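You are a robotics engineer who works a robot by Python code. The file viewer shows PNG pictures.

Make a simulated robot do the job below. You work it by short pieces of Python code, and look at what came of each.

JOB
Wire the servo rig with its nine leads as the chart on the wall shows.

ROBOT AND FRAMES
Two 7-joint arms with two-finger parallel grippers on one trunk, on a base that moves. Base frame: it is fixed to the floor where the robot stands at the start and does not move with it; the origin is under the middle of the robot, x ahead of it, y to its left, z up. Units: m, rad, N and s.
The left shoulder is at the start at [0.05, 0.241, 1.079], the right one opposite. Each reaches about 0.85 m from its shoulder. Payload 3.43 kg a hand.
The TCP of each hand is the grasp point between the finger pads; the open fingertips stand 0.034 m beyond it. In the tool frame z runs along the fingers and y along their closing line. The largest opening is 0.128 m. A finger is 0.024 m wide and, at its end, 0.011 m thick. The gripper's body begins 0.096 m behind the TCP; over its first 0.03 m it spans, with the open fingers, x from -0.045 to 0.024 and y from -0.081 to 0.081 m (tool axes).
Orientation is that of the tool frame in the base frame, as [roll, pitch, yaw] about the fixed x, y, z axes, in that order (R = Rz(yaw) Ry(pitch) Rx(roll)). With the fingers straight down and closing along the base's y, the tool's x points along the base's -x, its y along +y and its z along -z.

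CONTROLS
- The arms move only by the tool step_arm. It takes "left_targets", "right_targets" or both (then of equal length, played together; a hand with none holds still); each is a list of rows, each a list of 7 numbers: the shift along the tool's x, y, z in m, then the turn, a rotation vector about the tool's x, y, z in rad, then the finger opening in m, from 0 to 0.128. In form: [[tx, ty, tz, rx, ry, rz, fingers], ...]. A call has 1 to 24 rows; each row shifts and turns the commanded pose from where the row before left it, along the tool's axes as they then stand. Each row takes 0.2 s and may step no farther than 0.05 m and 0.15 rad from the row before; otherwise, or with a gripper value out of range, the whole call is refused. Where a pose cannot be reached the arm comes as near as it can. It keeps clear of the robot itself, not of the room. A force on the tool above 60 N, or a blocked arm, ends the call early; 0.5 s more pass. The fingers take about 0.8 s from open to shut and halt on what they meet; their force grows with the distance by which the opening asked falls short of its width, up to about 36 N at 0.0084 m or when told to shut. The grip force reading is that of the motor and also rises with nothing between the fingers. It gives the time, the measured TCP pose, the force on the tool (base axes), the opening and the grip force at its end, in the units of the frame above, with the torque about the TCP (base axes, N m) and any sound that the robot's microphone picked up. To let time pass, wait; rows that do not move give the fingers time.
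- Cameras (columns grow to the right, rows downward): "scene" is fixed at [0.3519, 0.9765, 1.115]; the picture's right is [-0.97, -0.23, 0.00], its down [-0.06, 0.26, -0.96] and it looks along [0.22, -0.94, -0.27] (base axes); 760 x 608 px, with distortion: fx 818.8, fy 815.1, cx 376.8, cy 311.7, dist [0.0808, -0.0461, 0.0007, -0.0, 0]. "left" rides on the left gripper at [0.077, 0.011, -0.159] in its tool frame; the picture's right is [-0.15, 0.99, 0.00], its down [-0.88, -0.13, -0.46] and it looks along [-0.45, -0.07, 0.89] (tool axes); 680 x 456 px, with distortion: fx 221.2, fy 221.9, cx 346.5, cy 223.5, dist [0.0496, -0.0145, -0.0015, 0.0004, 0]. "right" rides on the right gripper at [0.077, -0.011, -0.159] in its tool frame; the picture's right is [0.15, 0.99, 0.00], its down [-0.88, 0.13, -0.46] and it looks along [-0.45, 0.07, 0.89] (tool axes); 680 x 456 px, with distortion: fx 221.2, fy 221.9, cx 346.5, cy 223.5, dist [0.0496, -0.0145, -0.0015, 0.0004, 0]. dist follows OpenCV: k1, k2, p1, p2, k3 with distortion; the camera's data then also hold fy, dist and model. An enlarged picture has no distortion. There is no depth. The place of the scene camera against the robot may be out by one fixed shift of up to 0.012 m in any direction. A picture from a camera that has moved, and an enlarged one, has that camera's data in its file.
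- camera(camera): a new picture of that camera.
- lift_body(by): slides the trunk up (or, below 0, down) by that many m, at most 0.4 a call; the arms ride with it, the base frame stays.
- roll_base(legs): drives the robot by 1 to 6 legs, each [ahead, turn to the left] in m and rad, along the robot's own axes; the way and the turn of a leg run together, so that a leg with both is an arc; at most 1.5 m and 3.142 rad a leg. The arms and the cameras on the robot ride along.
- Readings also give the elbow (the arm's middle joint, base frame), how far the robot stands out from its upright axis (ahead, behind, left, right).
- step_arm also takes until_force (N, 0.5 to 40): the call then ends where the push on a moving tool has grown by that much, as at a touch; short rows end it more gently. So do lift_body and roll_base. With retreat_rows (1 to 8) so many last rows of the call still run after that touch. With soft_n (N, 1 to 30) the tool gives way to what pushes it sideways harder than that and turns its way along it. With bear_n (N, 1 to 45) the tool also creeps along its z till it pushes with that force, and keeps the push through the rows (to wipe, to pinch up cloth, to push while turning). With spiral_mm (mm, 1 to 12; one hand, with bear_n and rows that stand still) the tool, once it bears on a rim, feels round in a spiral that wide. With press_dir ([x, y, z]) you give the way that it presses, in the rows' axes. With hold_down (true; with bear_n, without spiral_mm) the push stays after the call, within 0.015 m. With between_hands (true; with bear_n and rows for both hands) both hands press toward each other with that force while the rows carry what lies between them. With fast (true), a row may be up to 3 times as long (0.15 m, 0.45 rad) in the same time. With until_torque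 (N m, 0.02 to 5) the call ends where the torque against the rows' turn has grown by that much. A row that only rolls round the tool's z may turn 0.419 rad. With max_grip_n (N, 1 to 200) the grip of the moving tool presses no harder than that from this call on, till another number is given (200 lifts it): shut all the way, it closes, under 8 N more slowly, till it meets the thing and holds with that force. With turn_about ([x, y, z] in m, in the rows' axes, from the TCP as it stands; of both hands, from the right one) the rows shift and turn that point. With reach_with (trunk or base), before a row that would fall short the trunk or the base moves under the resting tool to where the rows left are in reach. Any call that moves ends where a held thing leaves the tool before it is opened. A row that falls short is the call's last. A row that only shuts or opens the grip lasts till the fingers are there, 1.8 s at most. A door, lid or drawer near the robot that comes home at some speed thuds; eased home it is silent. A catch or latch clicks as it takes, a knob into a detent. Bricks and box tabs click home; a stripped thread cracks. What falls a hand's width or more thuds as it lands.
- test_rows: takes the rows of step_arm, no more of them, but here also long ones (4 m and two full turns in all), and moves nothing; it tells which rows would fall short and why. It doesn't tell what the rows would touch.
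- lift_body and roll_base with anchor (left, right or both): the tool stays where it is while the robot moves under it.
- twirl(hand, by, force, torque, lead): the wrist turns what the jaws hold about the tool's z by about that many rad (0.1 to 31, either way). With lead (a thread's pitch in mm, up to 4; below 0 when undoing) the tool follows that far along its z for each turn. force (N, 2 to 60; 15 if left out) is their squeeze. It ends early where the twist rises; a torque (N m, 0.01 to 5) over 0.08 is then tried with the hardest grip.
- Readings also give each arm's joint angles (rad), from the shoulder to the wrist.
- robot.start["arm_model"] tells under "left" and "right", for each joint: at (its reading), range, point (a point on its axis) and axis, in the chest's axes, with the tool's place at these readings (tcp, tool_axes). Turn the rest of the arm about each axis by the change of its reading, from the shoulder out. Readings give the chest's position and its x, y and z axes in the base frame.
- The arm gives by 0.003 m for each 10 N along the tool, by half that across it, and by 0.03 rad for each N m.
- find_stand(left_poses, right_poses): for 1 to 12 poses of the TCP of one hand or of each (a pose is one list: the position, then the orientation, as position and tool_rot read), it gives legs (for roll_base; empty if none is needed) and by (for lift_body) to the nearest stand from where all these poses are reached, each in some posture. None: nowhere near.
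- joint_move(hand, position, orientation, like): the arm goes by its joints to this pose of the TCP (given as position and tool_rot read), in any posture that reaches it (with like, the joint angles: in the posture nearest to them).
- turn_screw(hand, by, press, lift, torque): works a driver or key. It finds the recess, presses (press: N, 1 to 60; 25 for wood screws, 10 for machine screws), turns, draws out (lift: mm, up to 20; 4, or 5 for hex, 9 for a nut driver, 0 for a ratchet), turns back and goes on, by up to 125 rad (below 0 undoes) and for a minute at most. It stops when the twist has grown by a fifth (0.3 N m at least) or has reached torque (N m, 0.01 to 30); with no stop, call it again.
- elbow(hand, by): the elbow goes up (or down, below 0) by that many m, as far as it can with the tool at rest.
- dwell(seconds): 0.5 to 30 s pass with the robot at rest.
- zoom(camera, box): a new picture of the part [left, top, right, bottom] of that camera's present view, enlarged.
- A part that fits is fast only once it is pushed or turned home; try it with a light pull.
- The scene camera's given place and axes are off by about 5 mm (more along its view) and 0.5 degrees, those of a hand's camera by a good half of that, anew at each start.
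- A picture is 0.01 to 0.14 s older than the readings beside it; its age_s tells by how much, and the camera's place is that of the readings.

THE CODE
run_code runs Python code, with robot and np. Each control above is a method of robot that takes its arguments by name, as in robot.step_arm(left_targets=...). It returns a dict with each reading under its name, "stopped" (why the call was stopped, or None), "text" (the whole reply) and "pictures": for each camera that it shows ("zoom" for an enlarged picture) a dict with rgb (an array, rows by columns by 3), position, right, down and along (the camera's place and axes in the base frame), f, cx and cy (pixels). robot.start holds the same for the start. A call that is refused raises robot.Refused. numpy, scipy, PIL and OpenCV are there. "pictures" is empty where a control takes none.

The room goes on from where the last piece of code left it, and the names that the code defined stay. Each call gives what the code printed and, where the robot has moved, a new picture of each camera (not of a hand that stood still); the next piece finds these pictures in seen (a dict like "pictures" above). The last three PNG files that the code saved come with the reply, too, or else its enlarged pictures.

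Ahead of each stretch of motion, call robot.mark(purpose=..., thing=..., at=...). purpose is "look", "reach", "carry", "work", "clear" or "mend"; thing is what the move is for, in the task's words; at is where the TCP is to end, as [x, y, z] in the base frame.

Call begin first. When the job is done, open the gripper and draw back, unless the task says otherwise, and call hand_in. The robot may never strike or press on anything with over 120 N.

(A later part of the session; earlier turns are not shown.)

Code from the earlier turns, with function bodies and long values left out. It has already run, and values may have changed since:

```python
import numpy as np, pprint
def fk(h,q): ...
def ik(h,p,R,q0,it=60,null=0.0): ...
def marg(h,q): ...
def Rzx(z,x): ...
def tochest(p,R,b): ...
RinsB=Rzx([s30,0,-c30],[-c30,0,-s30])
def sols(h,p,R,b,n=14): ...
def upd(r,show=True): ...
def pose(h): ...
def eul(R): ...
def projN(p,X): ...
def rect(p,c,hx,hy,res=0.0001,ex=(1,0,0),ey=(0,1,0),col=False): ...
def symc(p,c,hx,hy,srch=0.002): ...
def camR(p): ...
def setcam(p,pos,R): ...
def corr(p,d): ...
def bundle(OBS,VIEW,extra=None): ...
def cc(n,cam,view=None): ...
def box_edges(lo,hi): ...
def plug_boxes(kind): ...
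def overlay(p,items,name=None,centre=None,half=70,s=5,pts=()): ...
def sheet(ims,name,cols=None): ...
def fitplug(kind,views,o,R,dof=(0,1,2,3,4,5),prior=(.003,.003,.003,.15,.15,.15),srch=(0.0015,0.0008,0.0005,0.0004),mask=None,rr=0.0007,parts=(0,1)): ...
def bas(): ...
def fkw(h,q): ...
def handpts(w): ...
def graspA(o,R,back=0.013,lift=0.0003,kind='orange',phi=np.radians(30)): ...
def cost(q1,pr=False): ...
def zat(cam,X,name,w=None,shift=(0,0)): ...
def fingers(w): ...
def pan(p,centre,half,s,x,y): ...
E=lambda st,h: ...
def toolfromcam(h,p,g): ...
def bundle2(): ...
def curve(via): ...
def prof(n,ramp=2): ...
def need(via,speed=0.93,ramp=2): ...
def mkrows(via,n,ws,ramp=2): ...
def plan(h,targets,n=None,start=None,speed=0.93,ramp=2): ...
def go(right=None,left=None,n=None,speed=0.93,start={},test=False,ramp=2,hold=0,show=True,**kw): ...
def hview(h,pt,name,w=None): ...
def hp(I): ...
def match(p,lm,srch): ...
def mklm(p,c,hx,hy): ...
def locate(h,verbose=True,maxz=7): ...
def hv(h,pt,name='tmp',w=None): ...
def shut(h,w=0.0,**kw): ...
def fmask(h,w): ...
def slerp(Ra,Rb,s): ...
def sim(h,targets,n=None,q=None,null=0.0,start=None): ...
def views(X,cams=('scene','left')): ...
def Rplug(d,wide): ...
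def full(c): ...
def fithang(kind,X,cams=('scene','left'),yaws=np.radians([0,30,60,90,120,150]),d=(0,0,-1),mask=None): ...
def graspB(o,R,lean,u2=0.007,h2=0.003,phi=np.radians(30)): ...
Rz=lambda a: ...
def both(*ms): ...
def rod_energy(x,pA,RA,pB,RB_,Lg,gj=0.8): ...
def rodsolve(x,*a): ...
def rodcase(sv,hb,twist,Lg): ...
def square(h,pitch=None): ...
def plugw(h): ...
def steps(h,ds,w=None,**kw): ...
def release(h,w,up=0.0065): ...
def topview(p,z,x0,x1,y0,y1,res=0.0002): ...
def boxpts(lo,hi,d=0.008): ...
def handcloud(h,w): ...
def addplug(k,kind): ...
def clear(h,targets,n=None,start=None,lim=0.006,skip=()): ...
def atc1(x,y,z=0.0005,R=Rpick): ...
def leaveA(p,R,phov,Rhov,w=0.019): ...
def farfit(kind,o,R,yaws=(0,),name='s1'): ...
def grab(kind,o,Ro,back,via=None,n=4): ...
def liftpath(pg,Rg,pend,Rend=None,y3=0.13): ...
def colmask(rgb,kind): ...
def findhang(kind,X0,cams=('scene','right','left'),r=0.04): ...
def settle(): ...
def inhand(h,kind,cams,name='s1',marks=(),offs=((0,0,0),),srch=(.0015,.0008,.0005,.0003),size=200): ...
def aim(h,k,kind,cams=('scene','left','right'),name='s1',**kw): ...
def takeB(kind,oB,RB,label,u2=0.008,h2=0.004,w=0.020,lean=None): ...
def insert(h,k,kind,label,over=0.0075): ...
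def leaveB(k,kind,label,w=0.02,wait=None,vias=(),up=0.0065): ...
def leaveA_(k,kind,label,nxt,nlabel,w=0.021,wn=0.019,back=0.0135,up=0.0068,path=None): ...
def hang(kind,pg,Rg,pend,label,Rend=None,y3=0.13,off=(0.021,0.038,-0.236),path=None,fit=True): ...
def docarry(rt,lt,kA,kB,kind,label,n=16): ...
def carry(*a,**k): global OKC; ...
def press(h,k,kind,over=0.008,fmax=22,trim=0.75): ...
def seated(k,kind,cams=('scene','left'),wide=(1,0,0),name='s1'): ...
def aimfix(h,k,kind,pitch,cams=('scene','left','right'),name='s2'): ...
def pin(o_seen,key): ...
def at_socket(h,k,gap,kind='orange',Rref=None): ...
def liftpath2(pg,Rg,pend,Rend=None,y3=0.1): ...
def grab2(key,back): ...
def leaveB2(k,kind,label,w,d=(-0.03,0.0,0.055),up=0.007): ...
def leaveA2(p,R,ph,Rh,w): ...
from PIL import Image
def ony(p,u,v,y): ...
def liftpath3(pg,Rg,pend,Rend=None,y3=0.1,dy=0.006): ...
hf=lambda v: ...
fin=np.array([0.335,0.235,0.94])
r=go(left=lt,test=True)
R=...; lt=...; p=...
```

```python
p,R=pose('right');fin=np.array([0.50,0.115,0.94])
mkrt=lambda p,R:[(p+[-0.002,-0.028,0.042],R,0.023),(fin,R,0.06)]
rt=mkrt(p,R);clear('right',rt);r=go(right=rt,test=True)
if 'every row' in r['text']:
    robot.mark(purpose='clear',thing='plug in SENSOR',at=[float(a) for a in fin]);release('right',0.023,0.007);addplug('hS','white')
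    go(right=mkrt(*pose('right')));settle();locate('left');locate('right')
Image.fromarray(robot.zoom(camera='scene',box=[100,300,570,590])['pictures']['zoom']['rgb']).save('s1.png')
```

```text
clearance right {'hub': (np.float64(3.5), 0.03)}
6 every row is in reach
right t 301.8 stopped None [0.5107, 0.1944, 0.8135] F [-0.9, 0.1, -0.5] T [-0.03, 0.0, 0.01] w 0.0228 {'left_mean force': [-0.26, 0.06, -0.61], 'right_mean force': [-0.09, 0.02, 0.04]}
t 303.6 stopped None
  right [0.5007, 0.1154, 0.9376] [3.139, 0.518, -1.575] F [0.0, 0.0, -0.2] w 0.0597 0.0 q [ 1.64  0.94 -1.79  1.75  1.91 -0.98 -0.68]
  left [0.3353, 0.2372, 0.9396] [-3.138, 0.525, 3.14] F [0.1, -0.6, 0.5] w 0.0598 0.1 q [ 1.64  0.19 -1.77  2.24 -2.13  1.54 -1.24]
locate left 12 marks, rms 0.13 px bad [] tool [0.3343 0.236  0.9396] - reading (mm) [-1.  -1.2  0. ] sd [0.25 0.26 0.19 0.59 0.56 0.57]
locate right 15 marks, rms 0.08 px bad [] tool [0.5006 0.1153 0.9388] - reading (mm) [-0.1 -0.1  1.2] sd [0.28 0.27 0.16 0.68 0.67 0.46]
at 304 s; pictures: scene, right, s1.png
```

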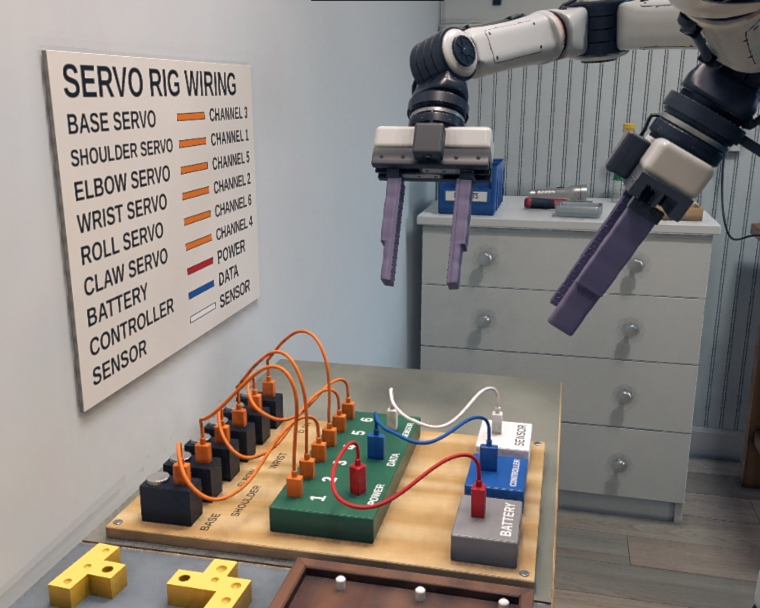

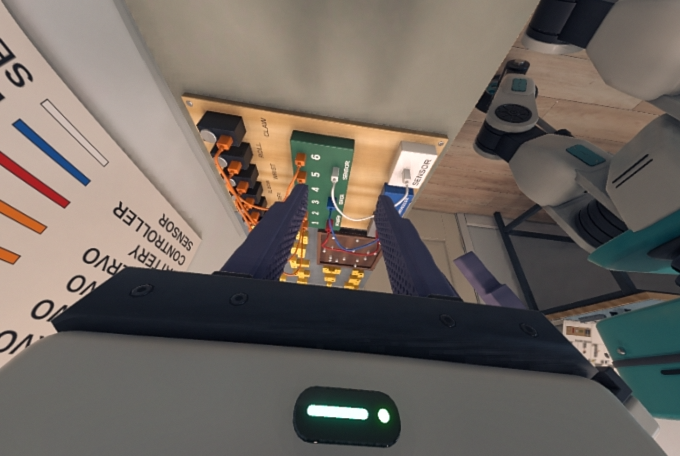

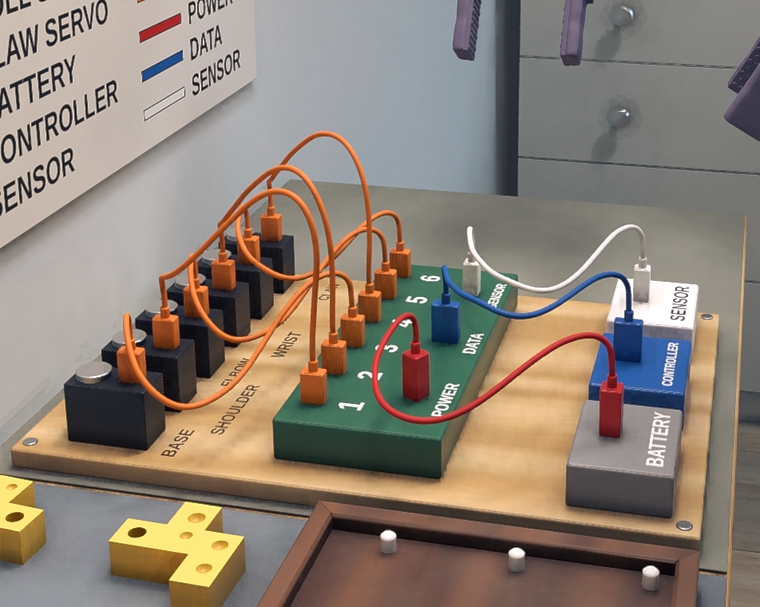

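```python
keys=[('base','orange'),('shoulder','orange'),('elbow','orange'),('wrist','orange'),('roll','orange'),('claw','orange')]+[('ch%d'%i,'orange') for i in range(1,7)]+[('B','red'),('C','blue'),('S','white'),('hP','red'),('hD','blue'),('hS','white')]
T_=[]
for k,kind in keys:
    ims=seated(k,kind,('scene',),name=None);T_.append(np.array(Image.fromarray(np.array(ims[0])).resize((250,250))))
G_=np.vstack([np.hstack(T_[i*6:(i+1)*6]) for i in range(3)]);Image.fromarray(G_).save('s1.png')
Image.fromarray(robot.zoom(camera='scene',box=[130,320,380,520])['pictures']['zoom']['rgb']).save('s2.png')
Image.fromarray(robot.zoom(camera='scene',box=[30,40,330,420])['pictures']['zoom']['rgb']).save('s3.png')
```

```text
base front face over the surface -0.29 mm n 81 med 0.14 mm inl 0.60
shoulder front face over the surface 0.28 mm n 75 med 0.09 mm inl 1.00
elbow front face over the surface 0.29 mm n 71 med 0.05 mm inl 0.96
wrist front face over the surface 0.27 mm n 76 med 0.07 mm inl 0.95
roll front face over the surface 0.28 mm n 69 med 0.09 mm inl 0.91
claw front face over the surface 0.36 mm n 70 med 0.08 mm inl 0.93
ch1 front face over the surface 0.46 mm n 75 med 0.10 mm inl 0.67
ch2 front face over the surface 0.33 mm n 74 med 0.12 mm inl 0.73
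ch3 front face over the surface 0.36 mm n 66 med 0.07 mm inl 0.98
ch4 front face over the surface 0.33 mm n 67 med 0.09 mm inl 0.79
ch5 front face over the surface -0.77 mm n 77 med 0.10 mm inl 0.88
ch6 front face over the surface 0.29 mm n 69 med 0.14 mm inl 0.90
B front face over the surface -0.63 mm n 102 med 0.07 mm inl 0.95
C front face over the surface -0.12 mm n 99 med 0.10 mm inl 0.98
S front face over the surface 0.02 mm n 85 med 0.06 mm inl 0.85
hP front face over the surface -0.16 mm n 47 med 0.29 mm inl 0.43
hD front face over the surface 0.32 mm n 113 med 0.12 mm inl 0.96
hS front face over the surface -0.39 mm n 91 med 0.06 mm inl 0.97
at 304 s; pictures: s1.png, s2.png, s3.png
```

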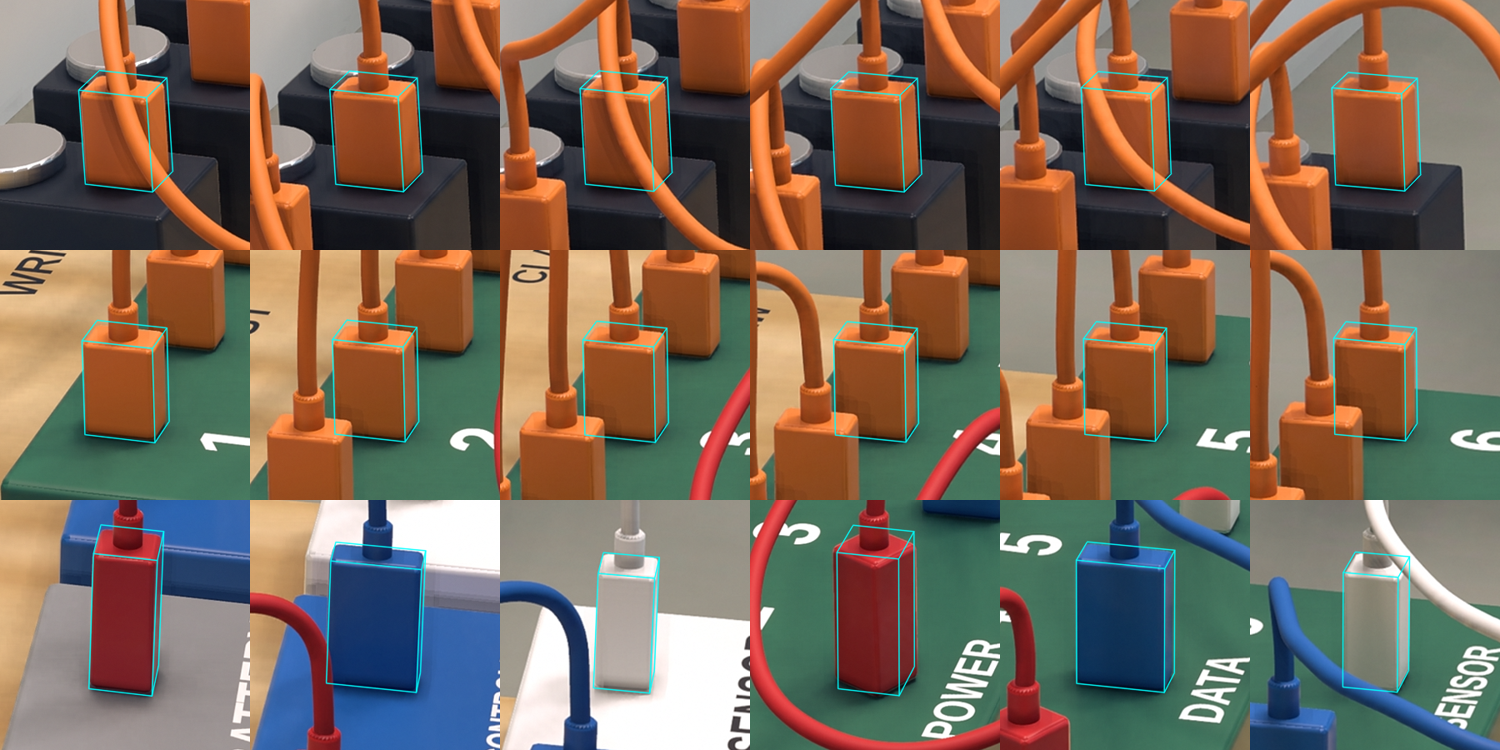

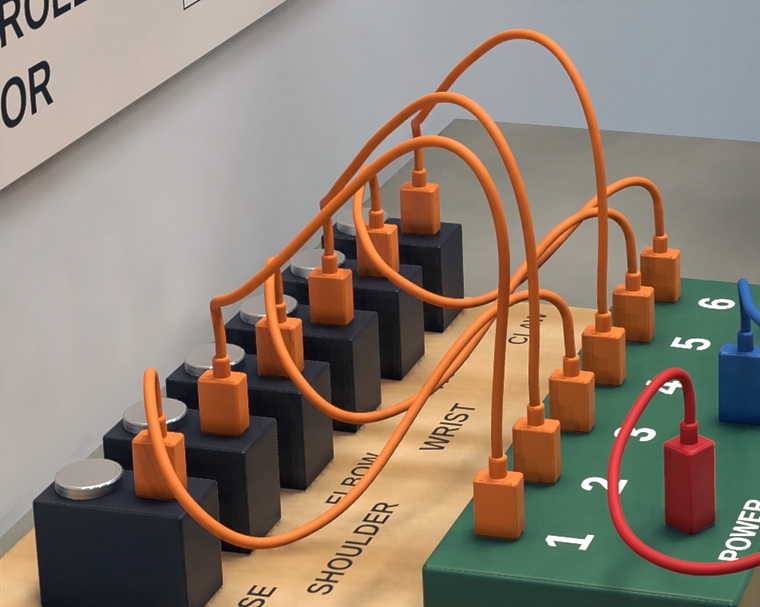

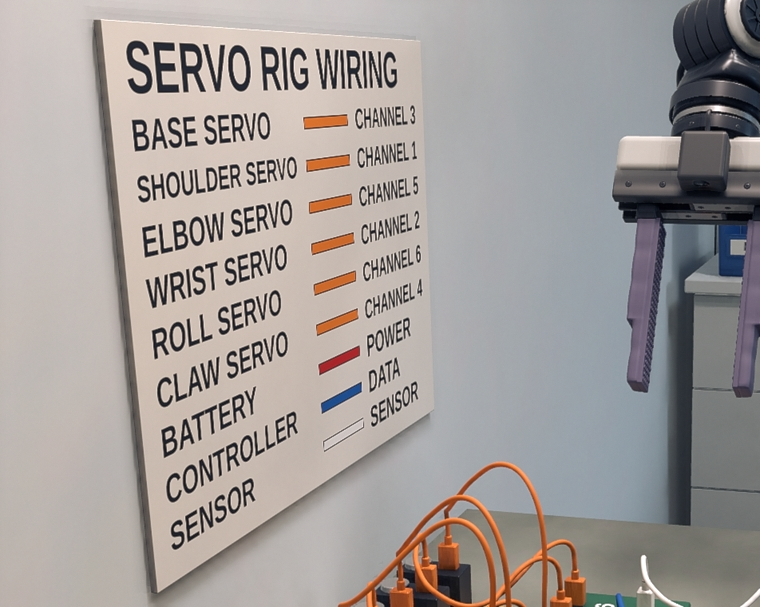

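Request:
hand_in()

```text
Handed in.
```

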